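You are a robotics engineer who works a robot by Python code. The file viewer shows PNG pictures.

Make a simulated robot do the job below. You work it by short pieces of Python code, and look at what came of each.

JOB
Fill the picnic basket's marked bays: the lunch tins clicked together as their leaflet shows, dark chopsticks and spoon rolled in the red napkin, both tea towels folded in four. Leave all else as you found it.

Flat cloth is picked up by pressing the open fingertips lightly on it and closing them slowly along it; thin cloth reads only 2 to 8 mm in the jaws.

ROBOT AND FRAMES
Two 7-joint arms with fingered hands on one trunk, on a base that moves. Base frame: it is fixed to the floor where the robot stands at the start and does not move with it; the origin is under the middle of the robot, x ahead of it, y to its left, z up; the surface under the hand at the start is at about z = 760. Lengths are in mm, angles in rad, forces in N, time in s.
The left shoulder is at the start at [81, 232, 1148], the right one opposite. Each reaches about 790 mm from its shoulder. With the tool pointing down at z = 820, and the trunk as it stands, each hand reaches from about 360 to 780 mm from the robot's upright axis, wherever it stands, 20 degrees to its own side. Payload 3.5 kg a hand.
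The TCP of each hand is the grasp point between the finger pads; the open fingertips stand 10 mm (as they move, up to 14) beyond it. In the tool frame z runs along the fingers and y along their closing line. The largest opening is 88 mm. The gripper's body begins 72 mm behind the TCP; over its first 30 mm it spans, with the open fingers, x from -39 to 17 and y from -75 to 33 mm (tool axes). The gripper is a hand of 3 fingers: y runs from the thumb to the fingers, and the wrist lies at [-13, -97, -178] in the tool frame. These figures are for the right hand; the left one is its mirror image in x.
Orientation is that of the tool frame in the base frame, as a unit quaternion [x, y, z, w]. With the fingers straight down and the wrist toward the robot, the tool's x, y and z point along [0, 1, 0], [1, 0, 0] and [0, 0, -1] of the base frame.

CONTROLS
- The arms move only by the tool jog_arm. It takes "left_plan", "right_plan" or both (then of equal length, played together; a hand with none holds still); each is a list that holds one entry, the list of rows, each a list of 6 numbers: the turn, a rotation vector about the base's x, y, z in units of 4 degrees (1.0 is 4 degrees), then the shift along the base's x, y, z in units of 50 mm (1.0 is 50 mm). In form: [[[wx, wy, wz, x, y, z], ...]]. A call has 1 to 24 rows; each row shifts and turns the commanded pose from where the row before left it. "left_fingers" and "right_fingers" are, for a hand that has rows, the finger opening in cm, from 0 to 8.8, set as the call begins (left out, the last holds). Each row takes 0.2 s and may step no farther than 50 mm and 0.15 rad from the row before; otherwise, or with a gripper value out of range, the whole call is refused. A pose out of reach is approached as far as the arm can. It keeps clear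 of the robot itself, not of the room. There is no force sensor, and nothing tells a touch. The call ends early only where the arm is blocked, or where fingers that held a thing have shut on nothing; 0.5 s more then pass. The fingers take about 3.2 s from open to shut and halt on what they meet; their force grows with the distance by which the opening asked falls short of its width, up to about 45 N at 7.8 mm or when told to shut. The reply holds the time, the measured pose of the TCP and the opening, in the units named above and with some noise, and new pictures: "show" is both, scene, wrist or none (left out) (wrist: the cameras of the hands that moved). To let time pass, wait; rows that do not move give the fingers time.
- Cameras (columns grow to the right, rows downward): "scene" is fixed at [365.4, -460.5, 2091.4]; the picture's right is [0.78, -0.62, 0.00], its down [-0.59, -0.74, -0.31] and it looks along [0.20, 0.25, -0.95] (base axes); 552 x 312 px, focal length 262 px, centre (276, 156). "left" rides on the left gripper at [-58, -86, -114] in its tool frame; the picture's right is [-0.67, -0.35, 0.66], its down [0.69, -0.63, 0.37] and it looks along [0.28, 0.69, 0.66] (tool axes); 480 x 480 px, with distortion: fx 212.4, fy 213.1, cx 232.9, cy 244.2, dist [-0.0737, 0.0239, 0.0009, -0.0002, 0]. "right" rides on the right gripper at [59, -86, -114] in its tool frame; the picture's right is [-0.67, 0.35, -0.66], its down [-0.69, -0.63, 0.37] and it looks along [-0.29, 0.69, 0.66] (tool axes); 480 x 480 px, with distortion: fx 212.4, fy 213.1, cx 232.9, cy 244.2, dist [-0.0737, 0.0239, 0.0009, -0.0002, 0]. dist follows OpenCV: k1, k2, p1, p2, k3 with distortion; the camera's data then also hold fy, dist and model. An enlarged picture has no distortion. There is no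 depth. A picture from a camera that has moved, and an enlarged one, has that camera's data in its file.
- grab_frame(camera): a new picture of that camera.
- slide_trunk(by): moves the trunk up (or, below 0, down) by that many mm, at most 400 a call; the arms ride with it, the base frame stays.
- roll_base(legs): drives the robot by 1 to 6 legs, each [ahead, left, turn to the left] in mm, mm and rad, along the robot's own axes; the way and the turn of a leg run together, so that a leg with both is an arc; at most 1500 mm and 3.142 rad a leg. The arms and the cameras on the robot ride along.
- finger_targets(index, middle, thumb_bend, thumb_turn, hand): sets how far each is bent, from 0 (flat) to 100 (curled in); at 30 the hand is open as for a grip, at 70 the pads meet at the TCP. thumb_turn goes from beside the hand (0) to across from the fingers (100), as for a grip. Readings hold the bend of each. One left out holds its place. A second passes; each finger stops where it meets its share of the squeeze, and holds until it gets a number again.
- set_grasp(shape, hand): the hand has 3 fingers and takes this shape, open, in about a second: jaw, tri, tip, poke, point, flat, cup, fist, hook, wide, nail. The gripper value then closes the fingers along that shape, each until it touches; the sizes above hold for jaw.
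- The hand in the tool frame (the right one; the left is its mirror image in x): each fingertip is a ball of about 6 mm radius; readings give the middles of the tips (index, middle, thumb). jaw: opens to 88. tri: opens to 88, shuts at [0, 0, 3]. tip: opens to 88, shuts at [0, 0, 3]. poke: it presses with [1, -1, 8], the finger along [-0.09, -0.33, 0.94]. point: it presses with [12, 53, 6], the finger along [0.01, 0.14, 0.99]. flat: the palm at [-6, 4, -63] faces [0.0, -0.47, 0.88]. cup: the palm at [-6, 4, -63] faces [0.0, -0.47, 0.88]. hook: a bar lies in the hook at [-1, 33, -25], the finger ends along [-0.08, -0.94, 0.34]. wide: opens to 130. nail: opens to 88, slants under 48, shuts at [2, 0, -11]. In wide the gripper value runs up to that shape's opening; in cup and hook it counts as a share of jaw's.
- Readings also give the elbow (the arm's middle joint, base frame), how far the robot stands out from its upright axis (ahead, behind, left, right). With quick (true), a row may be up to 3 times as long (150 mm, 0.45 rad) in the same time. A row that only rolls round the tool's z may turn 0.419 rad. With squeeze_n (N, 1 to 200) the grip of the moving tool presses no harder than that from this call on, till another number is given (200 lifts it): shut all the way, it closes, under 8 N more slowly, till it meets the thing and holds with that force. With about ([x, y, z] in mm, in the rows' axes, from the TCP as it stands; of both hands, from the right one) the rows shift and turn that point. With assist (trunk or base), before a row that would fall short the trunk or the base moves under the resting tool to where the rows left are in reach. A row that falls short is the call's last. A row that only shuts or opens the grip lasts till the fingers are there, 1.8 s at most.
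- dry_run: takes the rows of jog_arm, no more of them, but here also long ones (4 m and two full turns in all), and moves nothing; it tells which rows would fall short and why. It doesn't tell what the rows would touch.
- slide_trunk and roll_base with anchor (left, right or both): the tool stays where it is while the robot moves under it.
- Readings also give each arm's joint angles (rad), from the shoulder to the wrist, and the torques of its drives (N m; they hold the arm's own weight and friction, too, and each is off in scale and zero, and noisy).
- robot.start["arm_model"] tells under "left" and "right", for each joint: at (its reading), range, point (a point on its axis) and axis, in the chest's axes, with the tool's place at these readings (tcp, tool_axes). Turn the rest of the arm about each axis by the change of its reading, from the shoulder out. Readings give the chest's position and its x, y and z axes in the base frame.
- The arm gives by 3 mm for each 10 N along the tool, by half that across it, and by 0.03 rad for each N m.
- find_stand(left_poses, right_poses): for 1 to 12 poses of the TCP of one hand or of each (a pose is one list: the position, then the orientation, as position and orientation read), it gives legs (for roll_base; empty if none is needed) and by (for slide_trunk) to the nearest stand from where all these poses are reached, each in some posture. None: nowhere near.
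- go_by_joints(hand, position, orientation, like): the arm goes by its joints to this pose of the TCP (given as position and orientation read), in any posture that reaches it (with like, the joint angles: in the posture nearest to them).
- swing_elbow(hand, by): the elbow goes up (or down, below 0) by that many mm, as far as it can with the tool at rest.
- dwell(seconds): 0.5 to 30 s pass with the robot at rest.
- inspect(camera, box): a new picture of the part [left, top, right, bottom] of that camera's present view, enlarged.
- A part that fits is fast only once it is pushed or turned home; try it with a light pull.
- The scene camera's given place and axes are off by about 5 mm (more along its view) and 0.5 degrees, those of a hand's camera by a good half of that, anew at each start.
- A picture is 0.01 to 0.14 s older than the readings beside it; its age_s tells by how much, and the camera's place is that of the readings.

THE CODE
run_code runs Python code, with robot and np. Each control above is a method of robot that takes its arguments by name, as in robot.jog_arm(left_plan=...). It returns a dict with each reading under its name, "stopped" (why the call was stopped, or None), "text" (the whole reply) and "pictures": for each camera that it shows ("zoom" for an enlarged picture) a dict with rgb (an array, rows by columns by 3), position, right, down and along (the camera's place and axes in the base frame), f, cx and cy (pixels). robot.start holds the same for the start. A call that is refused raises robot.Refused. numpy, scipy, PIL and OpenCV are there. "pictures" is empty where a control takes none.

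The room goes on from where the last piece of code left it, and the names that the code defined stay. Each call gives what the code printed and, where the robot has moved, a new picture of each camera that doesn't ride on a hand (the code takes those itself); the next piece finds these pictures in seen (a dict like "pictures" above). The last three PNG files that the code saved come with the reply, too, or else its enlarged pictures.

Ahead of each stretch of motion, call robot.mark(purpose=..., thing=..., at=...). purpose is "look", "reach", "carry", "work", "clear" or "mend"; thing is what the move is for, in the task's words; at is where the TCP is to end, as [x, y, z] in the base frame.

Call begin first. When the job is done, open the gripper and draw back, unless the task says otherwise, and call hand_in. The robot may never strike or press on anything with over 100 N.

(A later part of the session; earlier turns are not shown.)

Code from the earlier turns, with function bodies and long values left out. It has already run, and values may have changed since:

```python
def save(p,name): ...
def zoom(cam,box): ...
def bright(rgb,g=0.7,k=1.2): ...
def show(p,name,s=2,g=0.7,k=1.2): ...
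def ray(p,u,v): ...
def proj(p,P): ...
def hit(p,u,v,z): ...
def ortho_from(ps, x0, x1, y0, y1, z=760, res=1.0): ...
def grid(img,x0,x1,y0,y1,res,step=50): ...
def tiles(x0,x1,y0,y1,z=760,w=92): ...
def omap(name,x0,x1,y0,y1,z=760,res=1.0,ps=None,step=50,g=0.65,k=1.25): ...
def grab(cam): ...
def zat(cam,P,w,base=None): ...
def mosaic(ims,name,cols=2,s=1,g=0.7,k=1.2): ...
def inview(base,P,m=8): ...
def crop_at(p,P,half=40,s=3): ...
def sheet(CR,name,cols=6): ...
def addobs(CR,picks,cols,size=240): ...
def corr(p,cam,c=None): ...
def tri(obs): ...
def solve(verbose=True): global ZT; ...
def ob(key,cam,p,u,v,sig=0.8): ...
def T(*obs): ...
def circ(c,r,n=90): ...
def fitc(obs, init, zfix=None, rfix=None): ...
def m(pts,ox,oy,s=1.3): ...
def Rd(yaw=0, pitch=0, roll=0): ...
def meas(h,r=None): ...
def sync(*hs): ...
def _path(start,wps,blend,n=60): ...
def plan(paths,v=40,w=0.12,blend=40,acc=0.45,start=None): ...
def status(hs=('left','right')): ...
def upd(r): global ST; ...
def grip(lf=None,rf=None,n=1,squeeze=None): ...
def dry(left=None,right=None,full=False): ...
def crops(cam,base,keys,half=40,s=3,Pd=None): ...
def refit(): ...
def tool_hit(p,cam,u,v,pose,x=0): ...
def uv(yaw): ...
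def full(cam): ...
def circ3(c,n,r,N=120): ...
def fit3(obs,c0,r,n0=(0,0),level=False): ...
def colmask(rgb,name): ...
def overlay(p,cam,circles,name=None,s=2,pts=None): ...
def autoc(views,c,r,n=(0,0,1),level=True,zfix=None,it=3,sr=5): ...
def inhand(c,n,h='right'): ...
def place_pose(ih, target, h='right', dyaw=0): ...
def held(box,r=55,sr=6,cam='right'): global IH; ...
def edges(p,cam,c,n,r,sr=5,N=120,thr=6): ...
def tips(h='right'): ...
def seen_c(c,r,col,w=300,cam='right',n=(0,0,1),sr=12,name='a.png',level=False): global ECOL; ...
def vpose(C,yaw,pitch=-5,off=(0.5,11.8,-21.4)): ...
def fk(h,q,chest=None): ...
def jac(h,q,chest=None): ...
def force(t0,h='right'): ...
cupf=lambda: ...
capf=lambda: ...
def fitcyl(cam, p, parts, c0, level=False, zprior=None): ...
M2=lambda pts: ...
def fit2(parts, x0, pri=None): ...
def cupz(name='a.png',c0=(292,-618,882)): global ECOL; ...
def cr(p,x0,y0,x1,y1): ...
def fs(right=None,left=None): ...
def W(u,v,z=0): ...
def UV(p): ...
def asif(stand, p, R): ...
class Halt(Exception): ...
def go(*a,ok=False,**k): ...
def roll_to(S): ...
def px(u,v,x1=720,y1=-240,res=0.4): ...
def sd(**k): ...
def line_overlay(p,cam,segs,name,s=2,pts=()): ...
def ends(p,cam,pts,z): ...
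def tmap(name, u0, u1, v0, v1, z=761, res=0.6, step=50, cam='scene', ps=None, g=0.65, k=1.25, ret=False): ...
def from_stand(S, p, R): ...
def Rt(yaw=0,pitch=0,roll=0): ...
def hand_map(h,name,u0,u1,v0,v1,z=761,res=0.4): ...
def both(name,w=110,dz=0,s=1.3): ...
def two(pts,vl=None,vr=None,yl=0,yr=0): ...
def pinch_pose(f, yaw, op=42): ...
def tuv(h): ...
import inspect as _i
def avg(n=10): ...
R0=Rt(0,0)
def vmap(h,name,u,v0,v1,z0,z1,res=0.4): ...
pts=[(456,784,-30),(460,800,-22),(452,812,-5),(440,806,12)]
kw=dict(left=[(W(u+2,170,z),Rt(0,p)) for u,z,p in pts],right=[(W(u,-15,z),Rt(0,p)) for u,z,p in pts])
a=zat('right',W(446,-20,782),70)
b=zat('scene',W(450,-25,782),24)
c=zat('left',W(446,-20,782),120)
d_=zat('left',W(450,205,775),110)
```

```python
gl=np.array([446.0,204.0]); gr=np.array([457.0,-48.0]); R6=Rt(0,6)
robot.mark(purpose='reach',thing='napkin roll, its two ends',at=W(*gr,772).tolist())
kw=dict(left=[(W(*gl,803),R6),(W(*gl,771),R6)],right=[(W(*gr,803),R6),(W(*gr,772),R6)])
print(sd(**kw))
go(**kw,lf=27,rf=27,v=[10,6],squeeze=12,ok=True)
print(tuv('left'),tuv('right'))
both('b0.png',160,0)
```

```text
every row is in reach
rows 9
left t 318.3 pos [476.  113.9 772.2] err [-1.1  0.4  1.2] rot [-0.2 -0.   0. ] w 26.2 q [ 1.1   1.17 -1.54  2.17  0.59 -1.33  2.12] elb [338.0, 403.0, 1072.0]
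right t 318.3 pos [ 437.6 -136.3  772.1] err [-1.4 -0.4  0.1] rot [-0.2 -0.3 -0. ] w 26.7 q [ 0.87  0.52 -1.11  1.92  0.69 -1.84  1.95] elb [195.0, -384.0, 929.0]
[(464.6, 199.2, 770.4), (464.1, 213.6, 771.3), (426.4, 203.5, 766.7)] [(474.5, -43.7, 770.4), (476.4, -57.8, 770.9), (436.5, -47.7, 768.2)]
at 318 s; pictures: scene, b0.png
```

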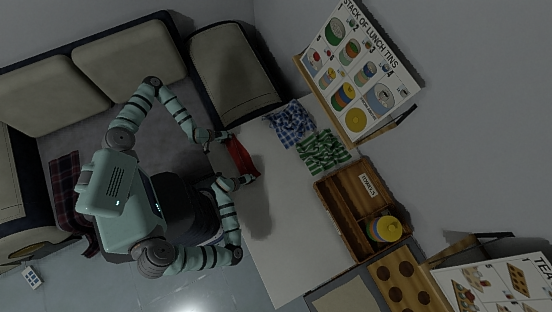

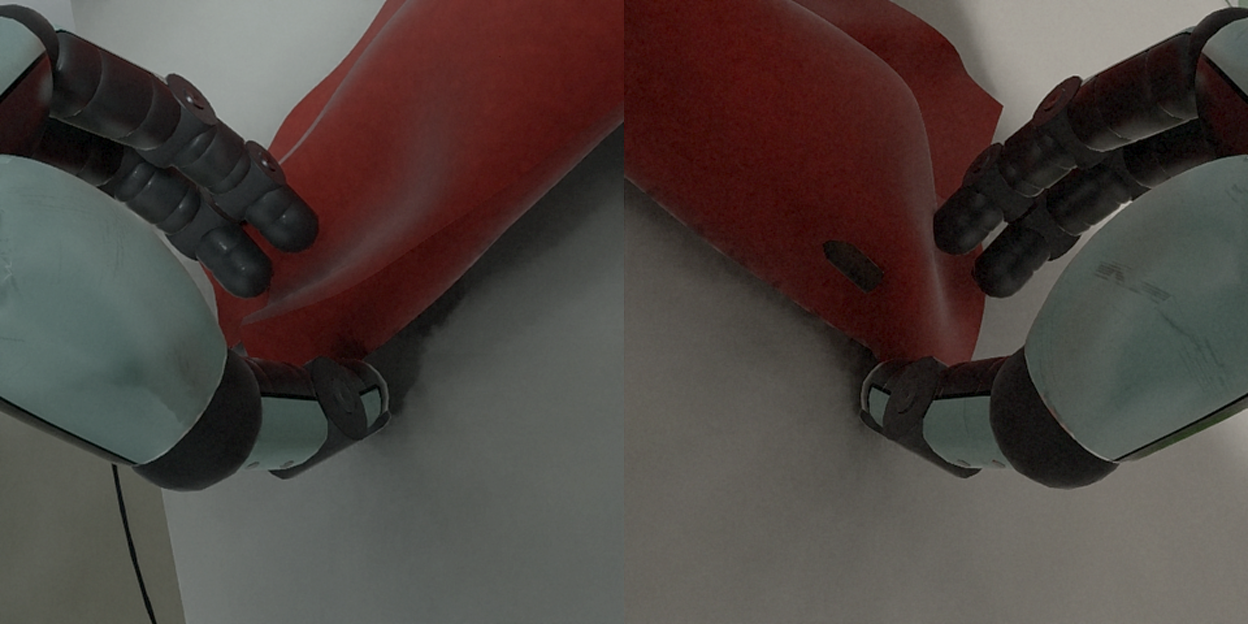

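```python
gl=gl+[7,0]; gr=gr+[7,0]
go(left=[(W(*gl,770),R6)],right=[(W(*gr,771),R6)],lf=0,rf=0,v=1.4,squeeze=12,ok=True)
print(tuv('left'),tuv('right'))
both('b0.png',200,0)
```

```text
rows 6
left t 320.0 pos [483.3 112.3 772.5] err [-0.7  0.2  2.5] rot [-0.2 -0.2  0.1] w 0.0 q [ 1.11  1.16 -1.53  2.14  0.6  -1.31  2.1 ] elb [340.0, 401.0, 1072.0]
right t 320.0 pos [ 443.7 -136.9  772.4] err [-2.1  0.3  1.4] rot [-0.1 -0.2  0.1] w 0.0 q [ 0.88  0.52 -1.11  1.9   0.7  -1.82  1.93] elb [198.0, -383.0, 931.0]
[(456.9, 199.8, 769.2), (457.3, 214.4, 770.5), (441.3, 204.3, 767.2)] [(465.4, -42.6, 768.5), (463.3, -57.9, 768.7), (450.8, -48.1, 768.0)]
at 321 s; pictures: scene, b0.png
```

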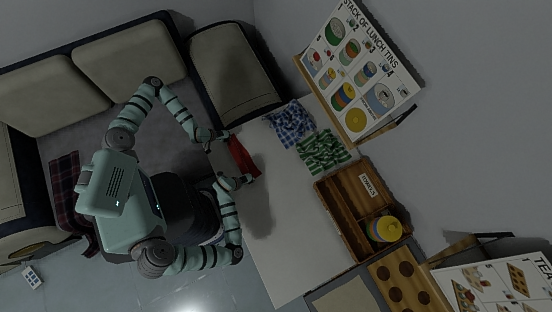

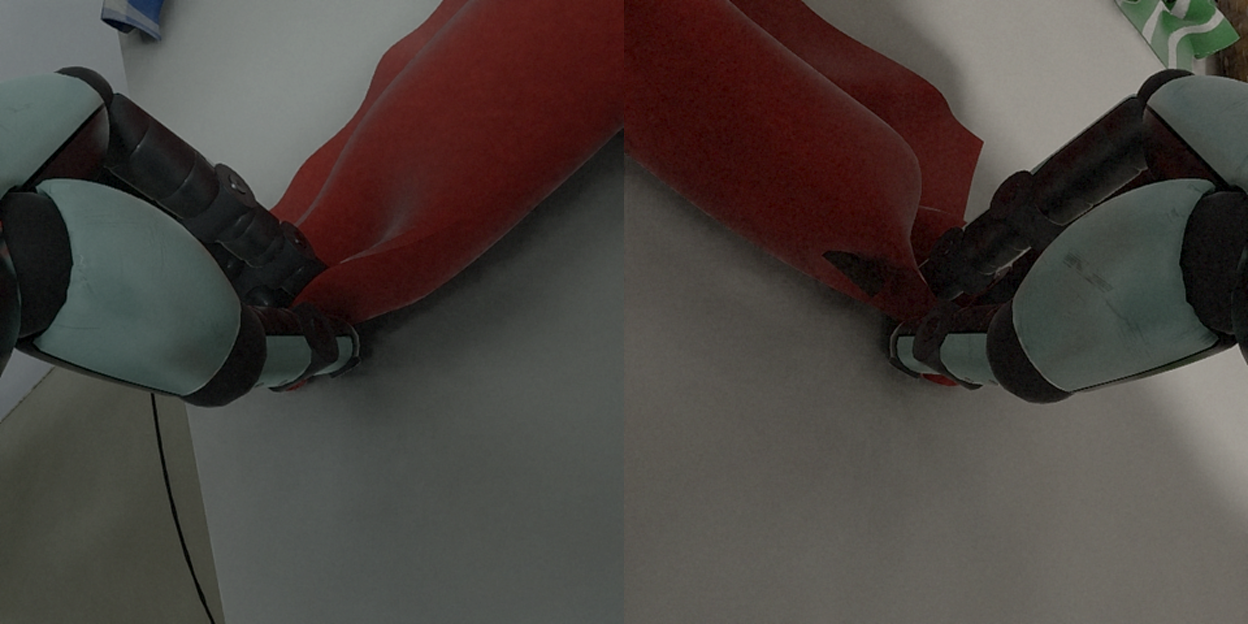

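```python
robot.mark(purpose='work',thing='napkin roll: roll it over the tail',at=W(520,-51,780).tolist())
pts=[(5,790,2,1.5),(18,805,-5,3),(38,806,-12,3)]
def kwf(pts): return dict(left=[(W(453+du,204+s,z),Rt(0,p)) for du,z,p,s in pts],right=[(W(462+du,-48-s,z),Rt(0,p)) for du,z,p,s in pts])
go(**kwf(pts),v=6,ok=True)
print(tuv('left'),tuv('right'))
both('b0.png',260,0)
tmap('m0.png',380,620,-130,270,775,0.5,50)
```

```text
rows 11
left t 323.4 pos [522.2 108.2 804.6] err [ 0.3  0.5 -1.4] rot [ 0.  -0.  -0.1] w 0.0 q [ 1.38  1.15 -1.56  1.91  1.25 -1.17  1.65] elb [367.0, 374.0, 1123.0]
right t 323.4 pos [ 480.3 -147.7  804. ] err [-0.3 -0.6 -2. ] rot [-0.2 -0.1  0.1] w 0.0 q [ 1.03  0.48 -0.92  1.67  1.19 -1.91  1.74] elb [237.0, -370.0, 966.0]
[(492.8, 202.2, 800.5), (492.9, 215.5, 800.2), (480.5, 206.2, 802.5)] [(500.9, -48.7, 800.2), (496.4, -62.1, 801.8), (489.3, -50.5, 801.8)]
at 324 s; pictures: scene, b0.png, m0.png
```

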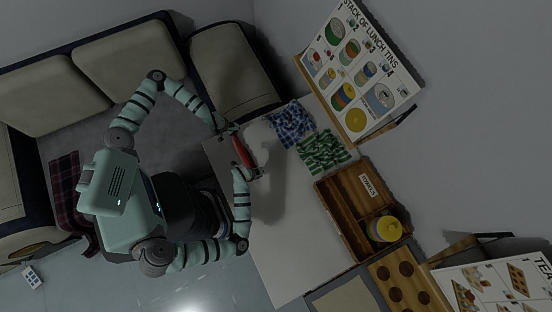

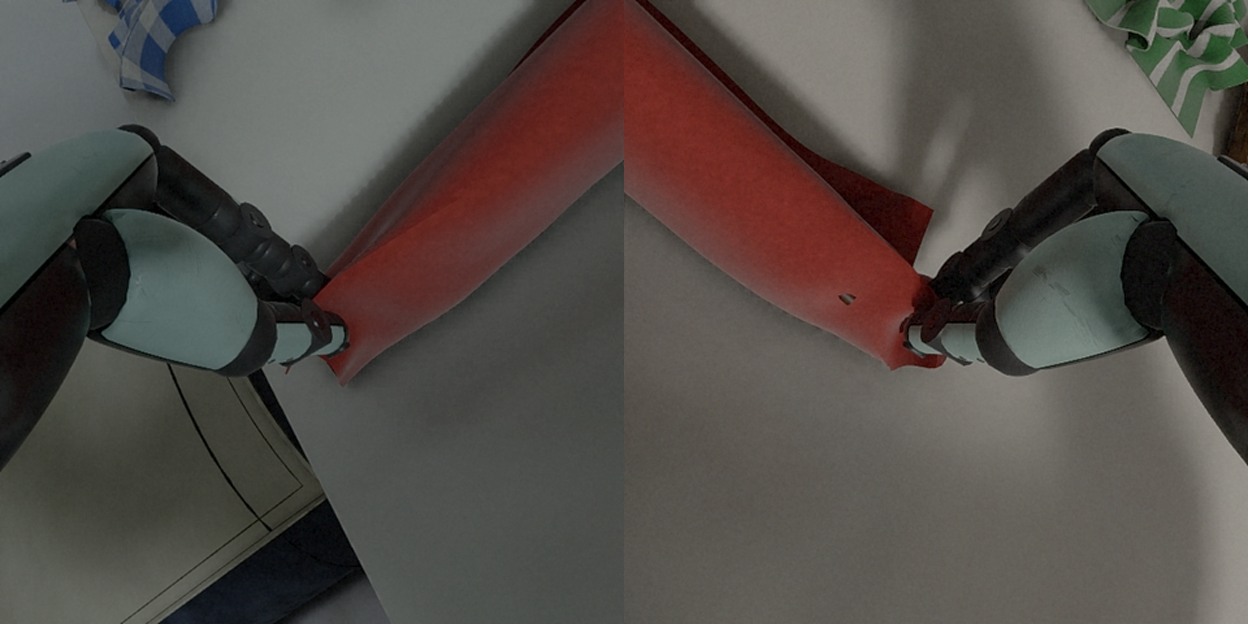

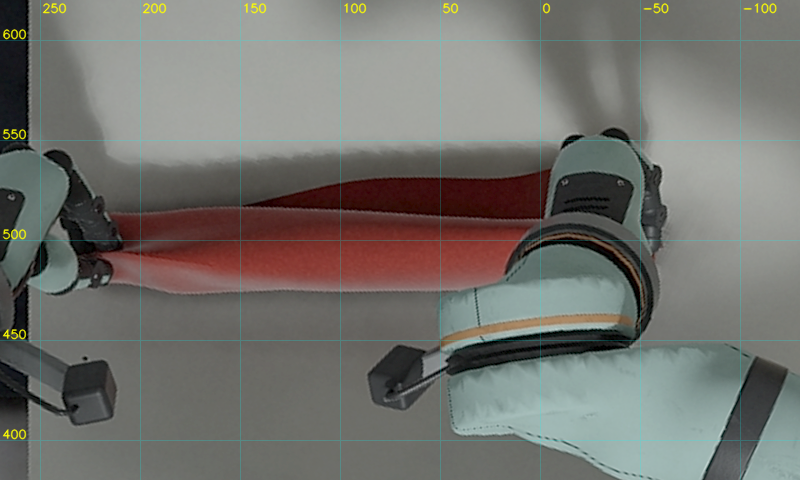

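```python
pts=[(56,798,-18,3),(68,785,-22,3),(71,776,-22,2)]
go(**kwf(pts),v=6,ok=True)
print(tuv('left'),tuv('right'))
both('b0.png',260,0)
tmap('m0.png',380,620,-130,270,775,0.5,50)
```

```text
rows 9
left t 326.0 pos [553.7 101.3 774.8] err [-0.3  1.  -1.2] rot [-0.2 -0.   0.2] w 0.0 q [ 1.38  0.99 -1.56  1.57  1.55 -1.14  1.34] elb [386.0, 335.0, 1103.0]
right t 326.0 pos [ 512.7 -153.1  775.7] err [-0.4 -0.5 -0.3] rot [-0.1 -0.4 -0. ] w 0.0 q [ 1.1   0.38 -0.89  1.31  1.29 -1.79  1.5 ] elb [257.0, -338.0, 975.0]
[(524.4, 201.5, 770.5), (524.3, 214.9, 770.1), (512.6, 205.5, 774.6)] [(533.0, -47.7, 771.8), (528.9, -61.0, 774.1), (521.9, -49.5, 775.3)]
at 326 s; pictures: scene, b0.png, m0.png
```

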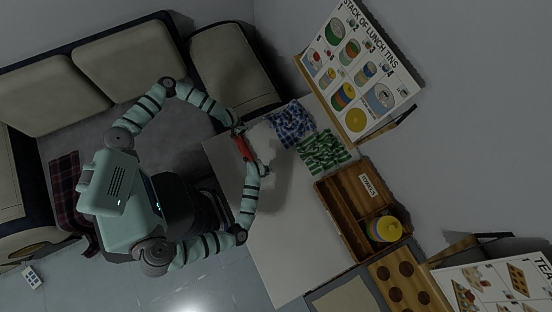

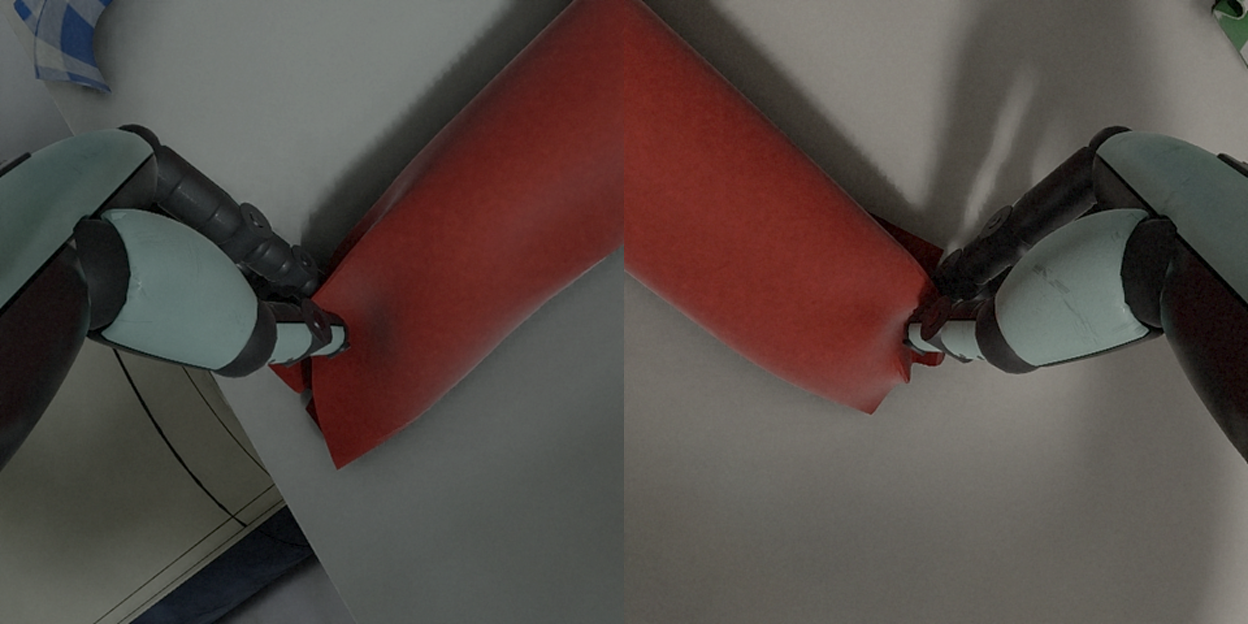

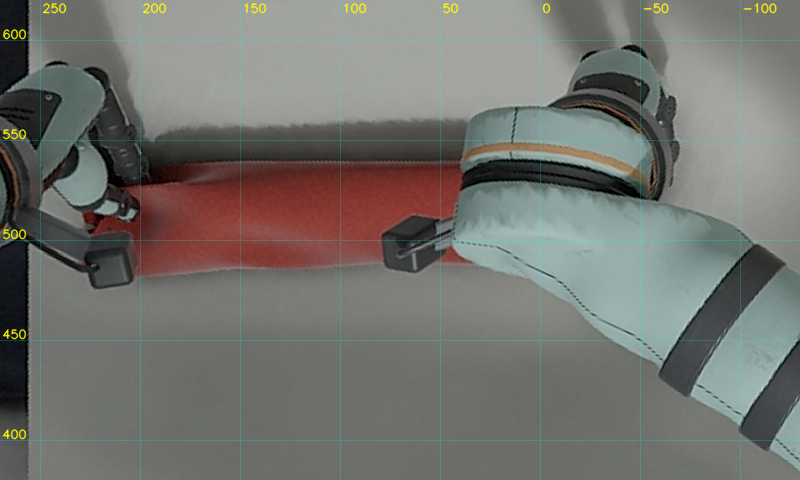

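```python
robot.mark(purpose='reach',thing='napkin roll, its two ends, to carry it',at=W(514,-48,812).tolist())
kw=dict(left=[(W(526,206,781),Rt(0,-20)),(W(526,205,800),Rt(0,-12)),(W(512,202,815),R0)],right=[(W(535,-50,781),Rt(0,-20)),(W(535,-49,800),Rt(0,-12)),(W(516,-46,815),R0)])
go(**kw,lf=60,rf=60,v=[1.5,6,8],squeeze=12,ok=True)
print(tuv('left'),tuv('right'))
both('b0.png',300,-30)
tmap('m0.png',420,620,-130,270,775,0.5,50)
```

```text
rows 12
left t 328.9 pos [541.6  99.6 813.7] err [ 0.1  0.9 -1.3] rot [-0.1  0.2  0.2] w 59.6 q [ 1.34  1.15 -1.54  1.98  0.96 -1.18  1.84] elb [364.0, 379.0, 1114.0]
right t 328.9 pos [ 496.3 -145.6  813. ] err [-0.9 -0.3 -2. ] rot [-0.2 -0.1 -0.1] w 58.8 q [ 1.01  0.5  -0.97  1.75  0.95 -1.83  1.79] elb [232.0, -373.0, 961.0]
[(547.9, 198.1, 811.2), (548.5, 211.9, 810.5), (474.5, 203.3, 811.6)] [(550.8, -42.0, 810.9), (550.9, -55.3, 810.3), (478.5, -46.1, 810.7)]
at 329 s; pictures: scene, b0.png, m0.png
```

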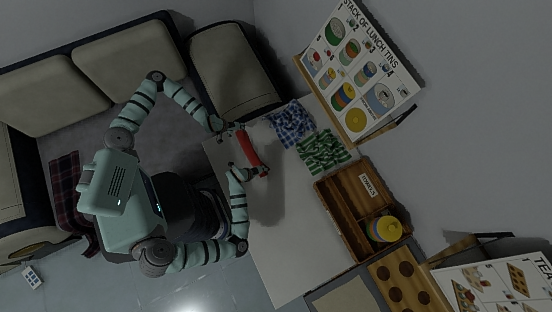

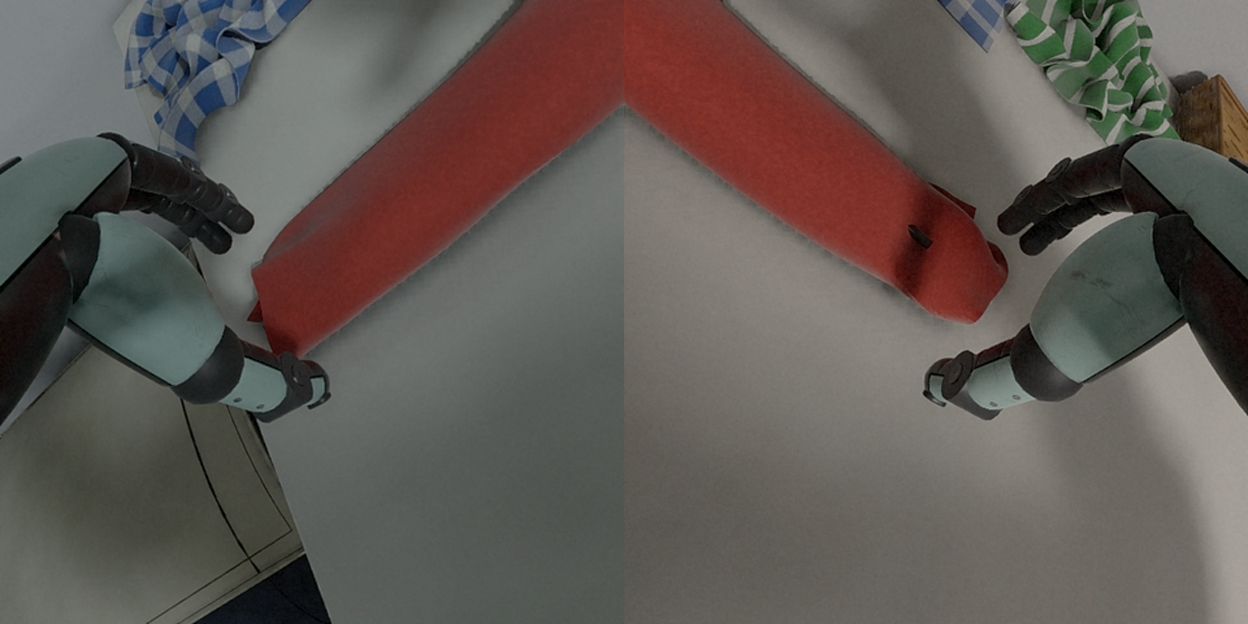

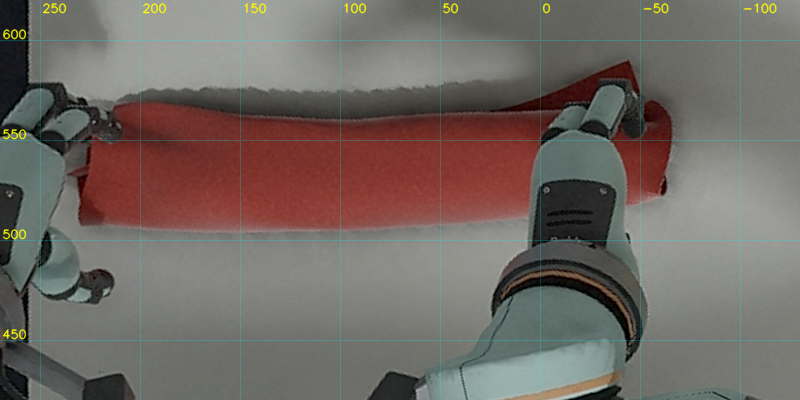

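```python
a=zat('right',W(537,-30,782),60); b=zat('scene',W(540,-30,782),22)
c=zat('left',W(535,-30,782),60); d_=zat('left',W(535,215,775),100)
mosaic([a,b,c,d_],'z.png',cols=2,s=1.3,g=0.6,k=1.3)
hand_map('right','hr.png',470,620,-100,60,z=780,res=0.25)
```

```text
at 329 s; pictures: z.png, hr.png
```

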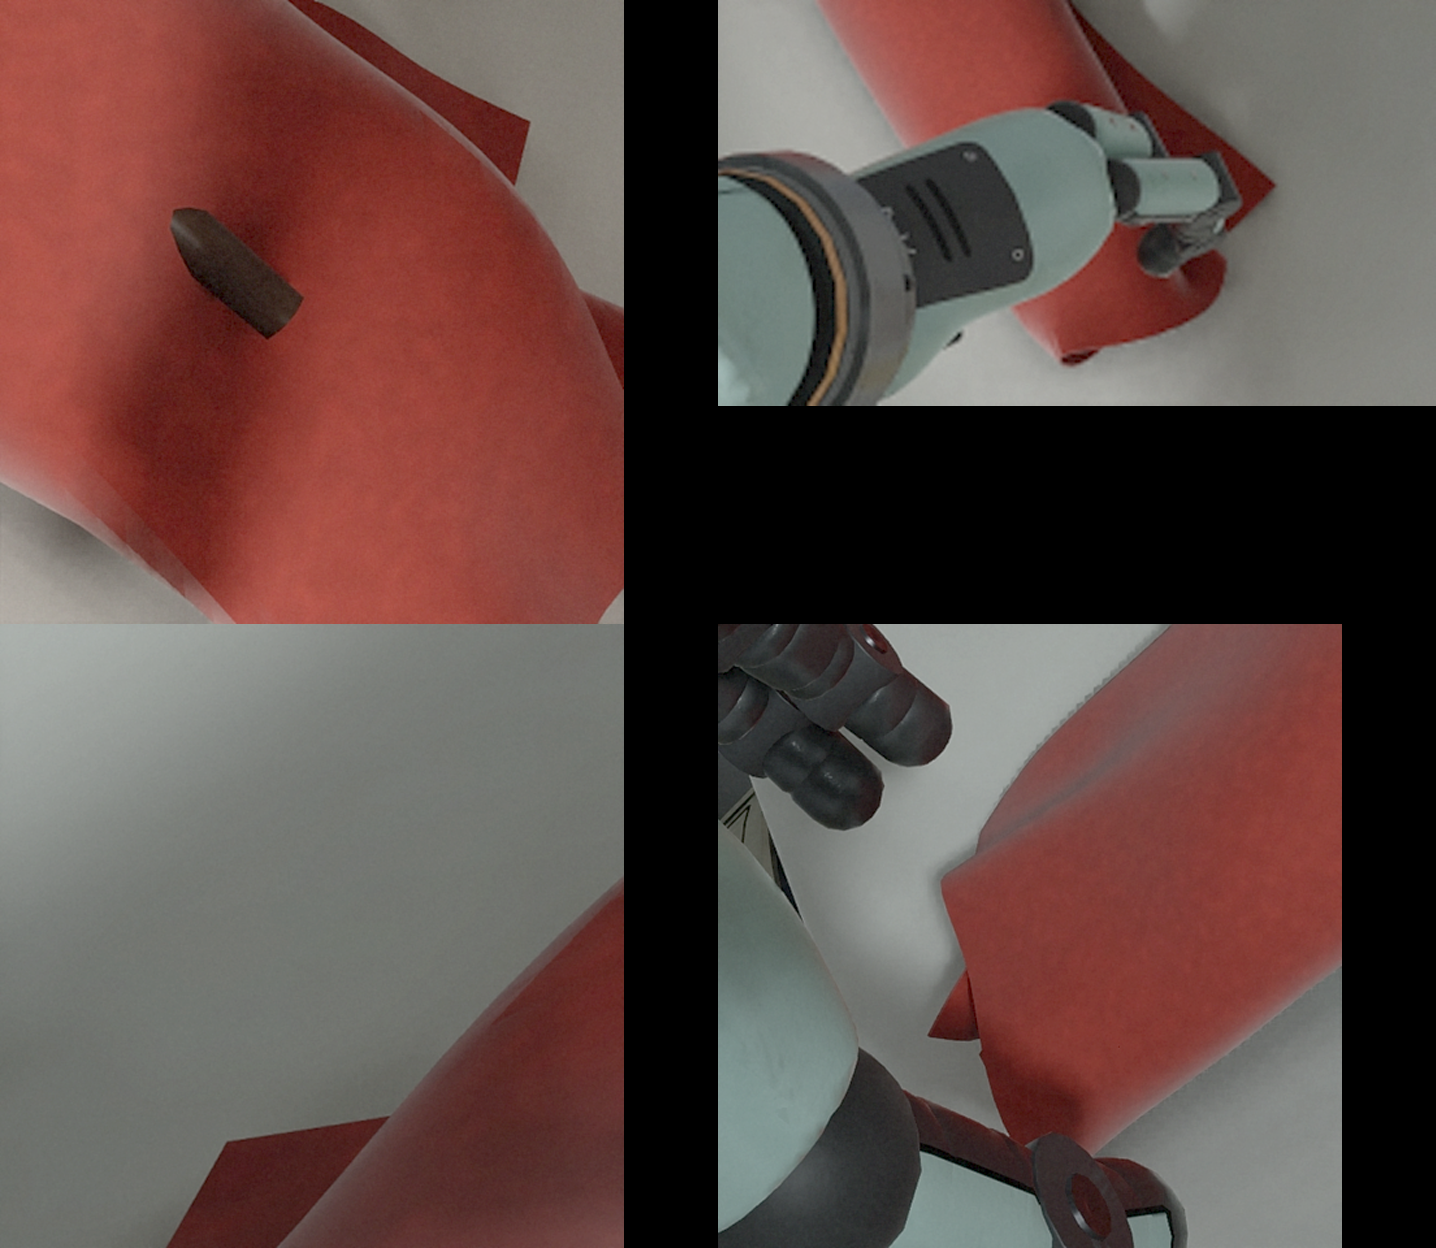

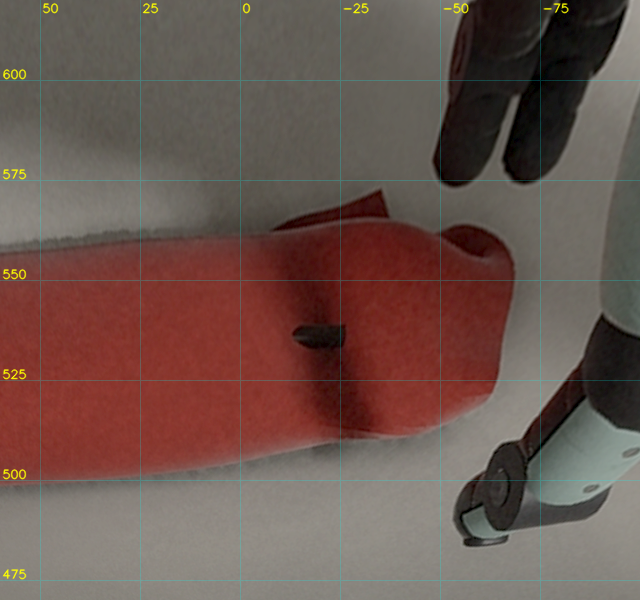

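```python
pA=a
robot.mark(purpose='mend',thing='dark chopstick: push its end back into the roll',at=W(502,-20,787).tolist())
go(left=[(W(530,211,806),R0)],right=[(W(502,-44,797),R0)],v=8,ok=True)
print(tuv('left'),tuv('right'))
pB=zat('right',W(537,-28,783),70)
mosaic([pA,pB],'z.png',cols=2,s=1.3,g=0.6,k=1.3)
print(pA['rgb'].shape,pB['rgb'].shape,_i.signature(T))
```

```text
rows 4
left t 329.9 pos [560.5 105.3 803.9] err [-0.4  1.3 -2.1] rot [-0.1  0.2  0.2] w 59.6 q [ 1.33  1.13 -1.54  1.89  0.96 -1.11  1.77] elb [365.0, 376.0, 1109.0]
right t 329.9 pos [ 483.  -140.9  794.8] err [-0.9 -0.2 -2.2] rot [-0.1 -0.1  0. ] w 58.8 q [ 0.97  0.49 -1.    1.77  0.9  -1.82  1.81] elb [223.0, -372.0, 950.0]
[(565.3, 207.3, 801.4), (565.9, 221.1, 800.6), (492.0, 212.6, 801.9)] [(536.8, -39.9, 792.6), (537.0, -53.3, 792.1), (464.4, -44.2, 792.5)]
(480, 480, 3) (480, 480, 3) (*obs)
at 330 s; pictures: scene, z.png
```

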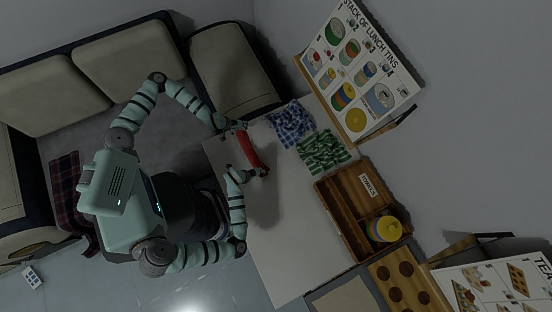

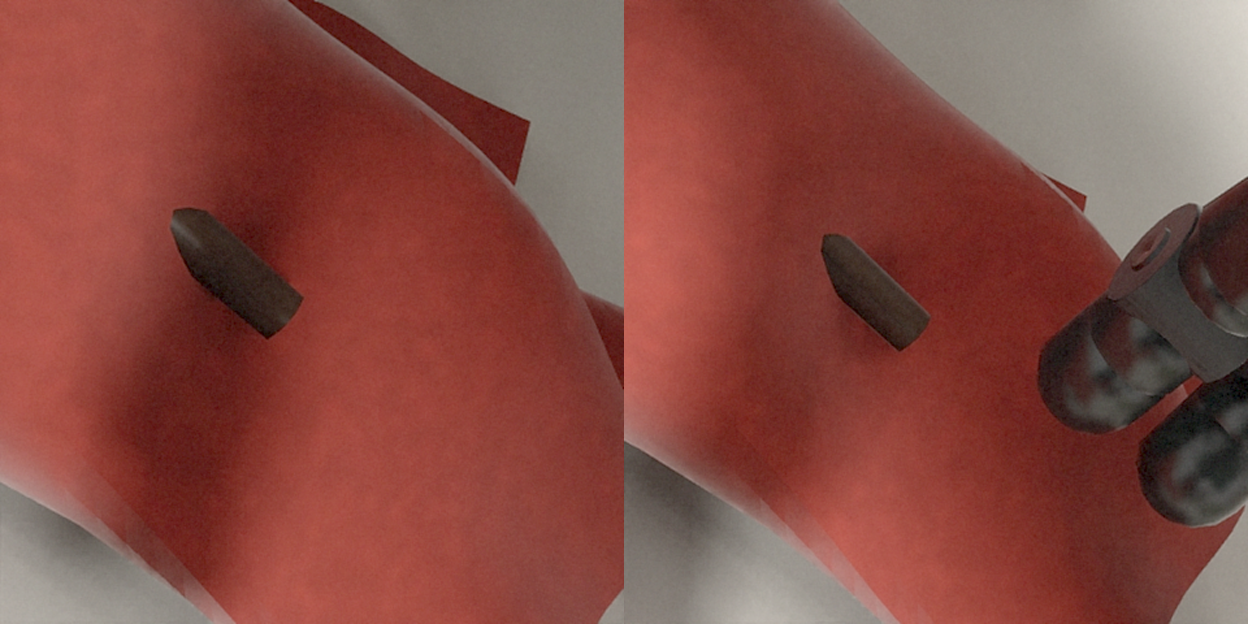

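```python
try:
    r=T((pA,287/1.3,319/1.3),(pB,292/1.3,335/1.3)); print(r)
except Exception as e: print('E',e)
for z in (770,775,780,785):
    print(z,np.round(UV(hit(pA,287/1.3,319/1.3,z)),1),np.round(UV(hit(pB,292/1.3,335/1.3,z)),1))
print(pB['f'],np.linalg.norm(np.array(pB['position'])-W(537,-26,780)))
```

```text
E unhashable type: 'dict'
770 [543.7 -32.2] [545.2 -32.2]
775 [540.  -30.7] [540.5 -30.5]
780 [536.4 -29.3] [535.8 -28.8]
785 [532.7 -27.9] [531.1 -27.2]
1448.9 181.55163188661564
at 330 s; pictures: none, as the robot has not moved
```

```python
go(right=[(W(503.5,-45,781),R0)],v=5,ok=True)
pA=zat('right',W(537,-28,778),70)
print(tuv('right'))
go(right=[(W(503.5,-23,781),R0)],v=4,ok=True)
print(tuv('right'))
pB=zat('right',W(537,-20,778),90)
mosaic([pA,pB],'z.png',cols=2,s=1.3,g=0.6,k=1.3)
```

```text
rows 4
right t 331.3 pos [ 483.9 -142.   778.9] err [-1.3 -0.1 -2.1] rot [-0.2 -0.1 -0.1] w 58.8 q [ 0.96  0.48 -1.02  1.74  0.85 -1.77  1.79] elb [220.0, -371.0, 945.0]
[(537.9, -40.9, 776.8), (538.1, -54.2, 776.2), (465.6, -45.0, 776.6)]
rows 6
right t 332.8 pos [ 487.9 -120.6  779.4] err [-1.5 -0.2 -1.6] rot [-0.2 -0.1 -0.1] w 59.1 q [ 0.98  0.42 -1.02  1.69  0.84 -1.79  1.81] elb [228.0, -352.0, 943.0]
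[(537.7, -19.1, 777.2), (538.3, -32.8, 776.7), (465.4, -23.3, 777.1)]
at 333 s; pictures: scene, z.png
```

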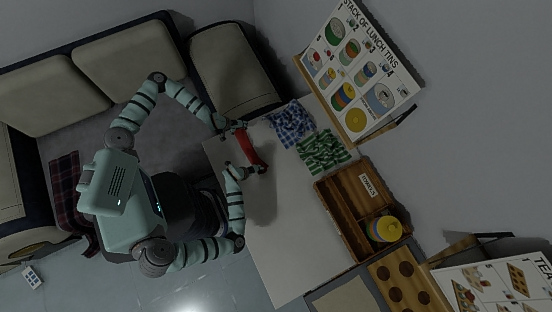

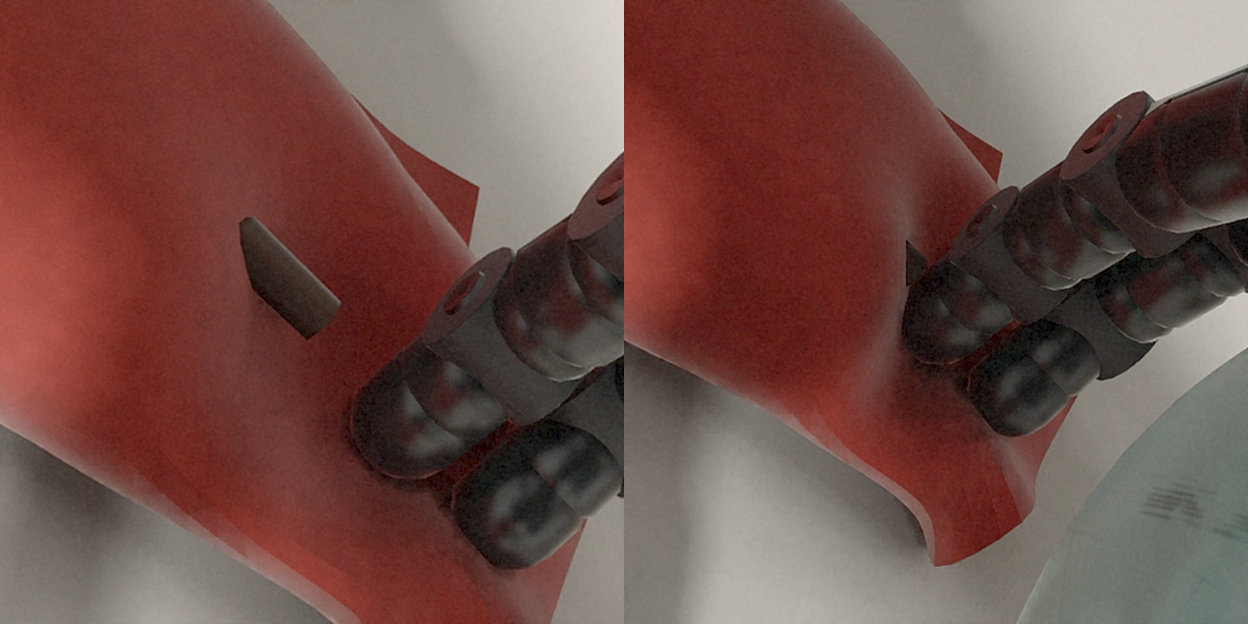

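```python
for z in (768,772,776):
    print(z,'A end',np.round(UV(hit(pA,324/1.3,320/1.3,z)),1),'A emerge',np.round(UV(hit(pA,246/1.3,220/1.3,z)),1),'B emerge',np.round(UV(hit(pB,283/1.3,241/1.3,z)),1))
pC=zat('right',W(540,-14,775),36); pD=zat('left',W(540,-14,778),50)
mosaic([pC,pD],'z.png',cols=2,s=1.3,g=0.55,k=1.4)
tmap('m0.png',420,620,-130,270,775,0.5,50)
```

```text
768 A end [547.8 -33.3] A emerge [549.9 -20.9] B emerge [553.6 -16.5]
772 A end [543.6 -31.8] A emerge [545.6 -19.8] B emerge [549.2 -14.9]
776 A end [539.4 -30.3] A emerge [541.3 -18.7] B emerge [544.8 -13.2]
at 333 s; pictures: z.png, m0.png
```

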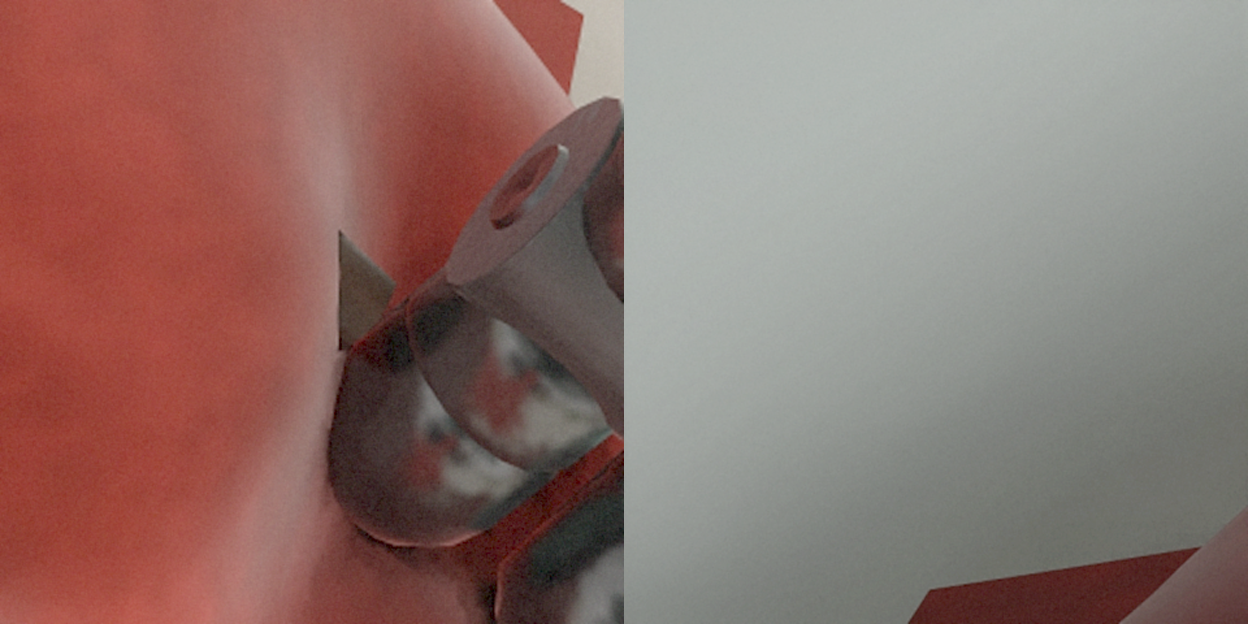

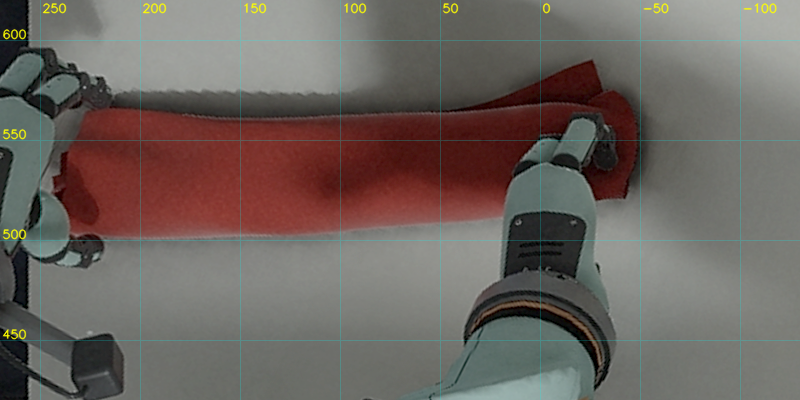

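```python
robot.mark(purpose='reach',thing='napkin roll, its two ends, to carry it',at=W(542,-36,806).tolist())
go(right=[(W(504,-25,795),R0),(W(520,-31,808),R0),(W(542,-36,808),R0)],left=[(W(531,213,806),R0),(W(532,216,806),R0),(W(533,218,806),R0)],v=[5,10,10],ok=True)
print(tuv('left'),tuv('right'))
hand_map('right','hr.png',470,620,-90,70,z=777,res=0.25)
hand_map('left','hl.png',470,620,110,270,z=777,res=0.25)
tmap('m0.png',420,620,-130,270,775,0.5,50)
```

```text
rows 8
left t 335.4 pos [565.1 111.3 804.4] err [-0.1  1.  -1.6] rot [-0.1  0.2  0.2] w 59.6 q [ 1.33  1.15 -1.54  1.88  0.96 -1.09  1.74] elb [363.0, 379.0, 1110.0]
right t 335.4 pos [ 523.4 -140.9  805.6] err [-1.3 -0.3 -2.4] rot [-0.2 -0.1 -0.1] w 58.4 q [ 1.06  0.45 -0.97  1.61  0.92 -1.74  1.71] elb [244.0, -358.0, 966.0]
[(568.6, 214.1, 801.9), (569.3, 227.9, 801.1), (495.3, 219.4, 802.4)] [(576.3, -32.1, 803.0), (577.1, -45.8, 802.9), (504.1, -36.3, 803.3)]
at 335 s; pictures: scene, hr.png, hl.png, m0.png
```

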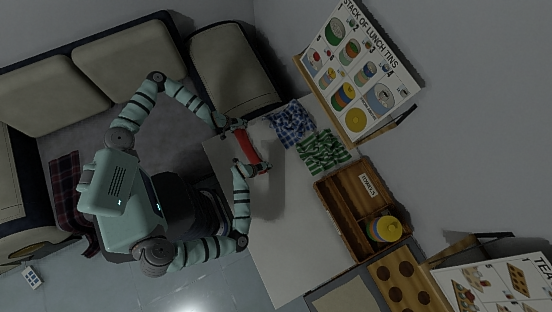

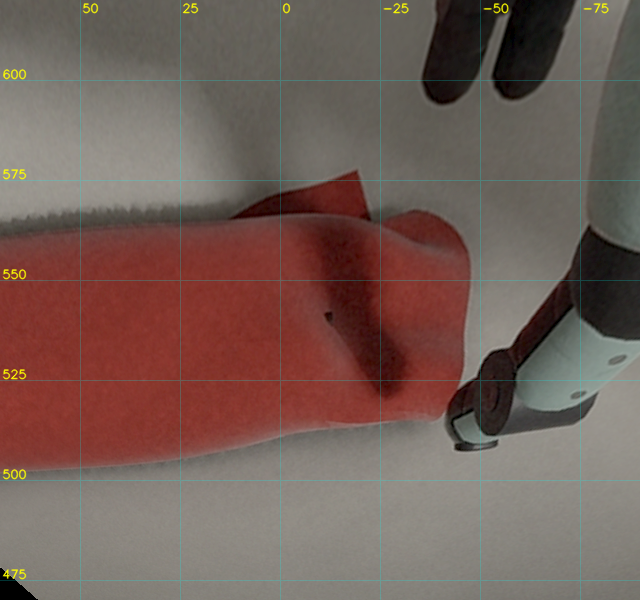

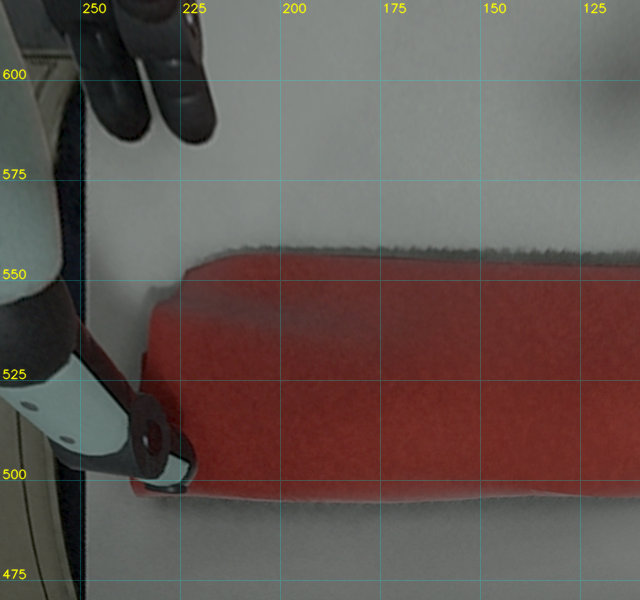

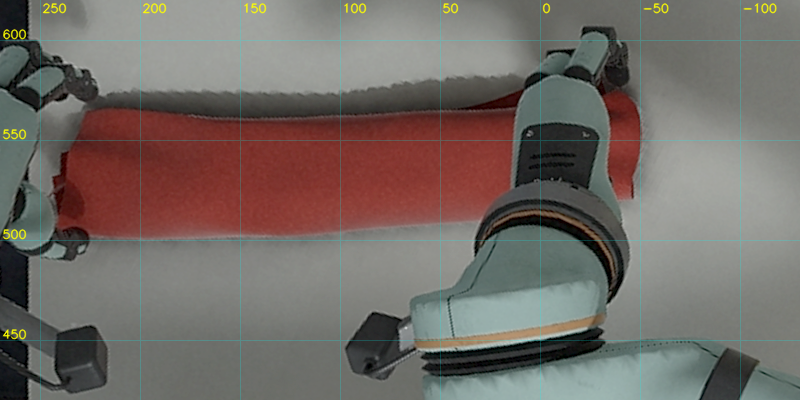

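```python
gl=np.array([526.0,219.0]); gr=np.array([542.0,-33.0])
go(left=[(W(*gl,796),R0),(W(*gl,770),R0)],right=[(W(*gr,796),R0),(W(*gr,771),R0)],v=[10,7],ok=True,quiet=True)
go(left=[(W(*gl,769.5),R0)],right=[(W(*gr,770.5),R0)],lf=0,rf=0,v=0.06,squeeze=12,ok=True)
print(tuv('left'),tuv('right'))
both('b0.png',240,0)
tmap('m0.png',420,620,-130,270,775,0.5,50)
```

```text
rows 9
left t 341.8 pos [559.  113.6 770.4] err [0.5 0.9 0.9] rot [-0.2  0.   0.2] w 3.4 q [ 1.24  1.1  -1.53  1.83  0.85 -1.05  1.77] elb [362.0, 376.0, 1087.0]
right t 341.8 pos [ 524.  -137.3  770.7] err [-1.3  0.3  0.2] rot [-0.1 -0.1 -0.1] w 0.0 q [ 1.02  0.41 -1.01  1.53  0.82 -1.62  1.68] elb [238.0, -350.0, 954.0]
[(530.3, 213.8, 767.1), (531.1, 229.5, 766.9), (515.2, 221.9, 768.0)] [(542.3, -27.0, 767.0), (540.3, -44.4, 766.8), (533.0, -34.1, 766.7)]
at 342 s; pictures: scene, b0.png, m0.png
```

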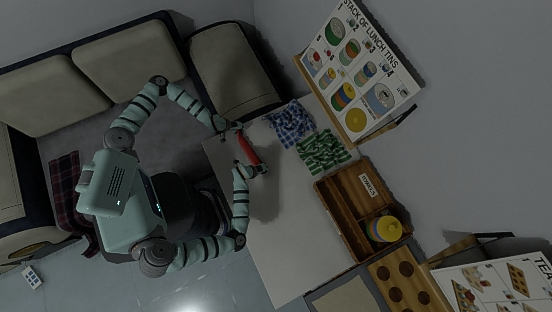

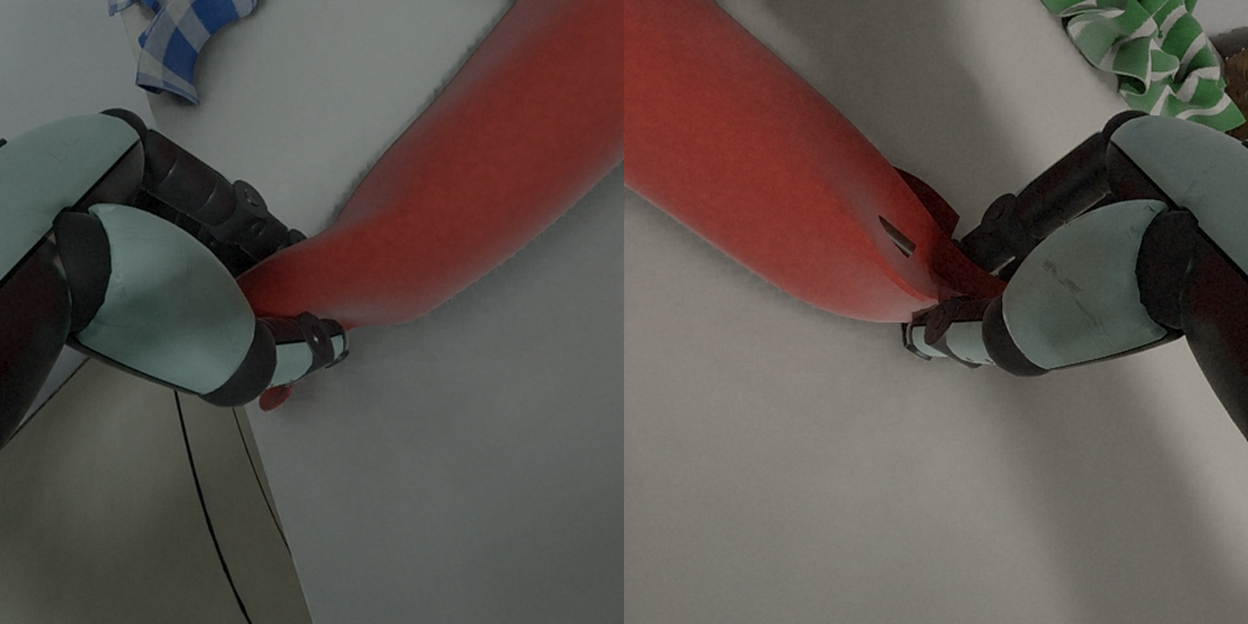

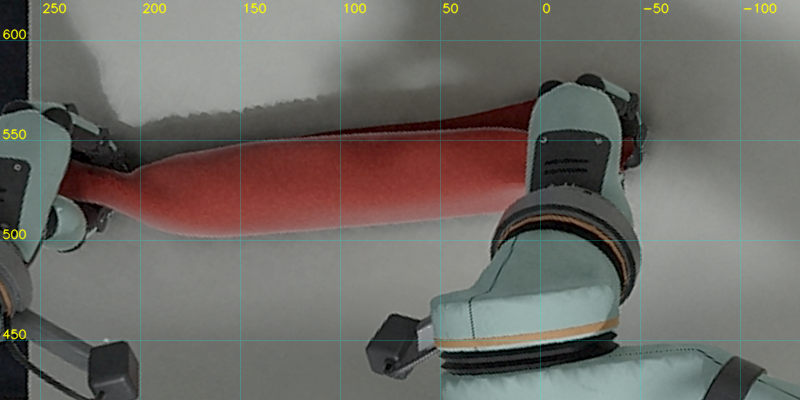

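```python
robot.mark(purpose='carry',thing='napkin roll to the cutlery bay',at=W(792,-528,788).tolist())
go(left=[(W(528,220,790),R0),(W(532,221,815),R0)],right=[(W(540,-34,790),R0),(W(536,-35,815),R0)],v=[5,8],ok=True)
print(tuv('left'),tuv('right'))
both('b0.png',300,-10)
tmap('m0.png',420,620,-130,270,800,0.5,50)
```

```text
rows 8
left t 343.8 pos [564.8 114.7 812.9] err [ 0.   1.2 -2.1] rot [-0.1  0.2  0.2] w 3.2 q [ 1.34  1.17 -1.53  1.89  0.98 -1.09  1.73] elb [361.0, 382.0, 1117.0]
right t 343.8 pos [ 518.  -138.3  813.2] err [-1.   0.1 -1.8] rot [-0.1 -0.1 -0.1] w 0.0 q [ 1.05  0.45 -0.96  1.64  0.93 -1.78  1.74] elb [243.0, -359.0, 967.0]
[(535.8, 216.0, 809.6), (536.6, 231.7, 809.4), (521.8, 222.3, 810.7)] [(536.6, -29.1, 809.5), (534.5, -46.2, 809.1), (527.3, -36.3, 809.2)]
at 344 s; pictures: scene, b0.png, m0.png
```

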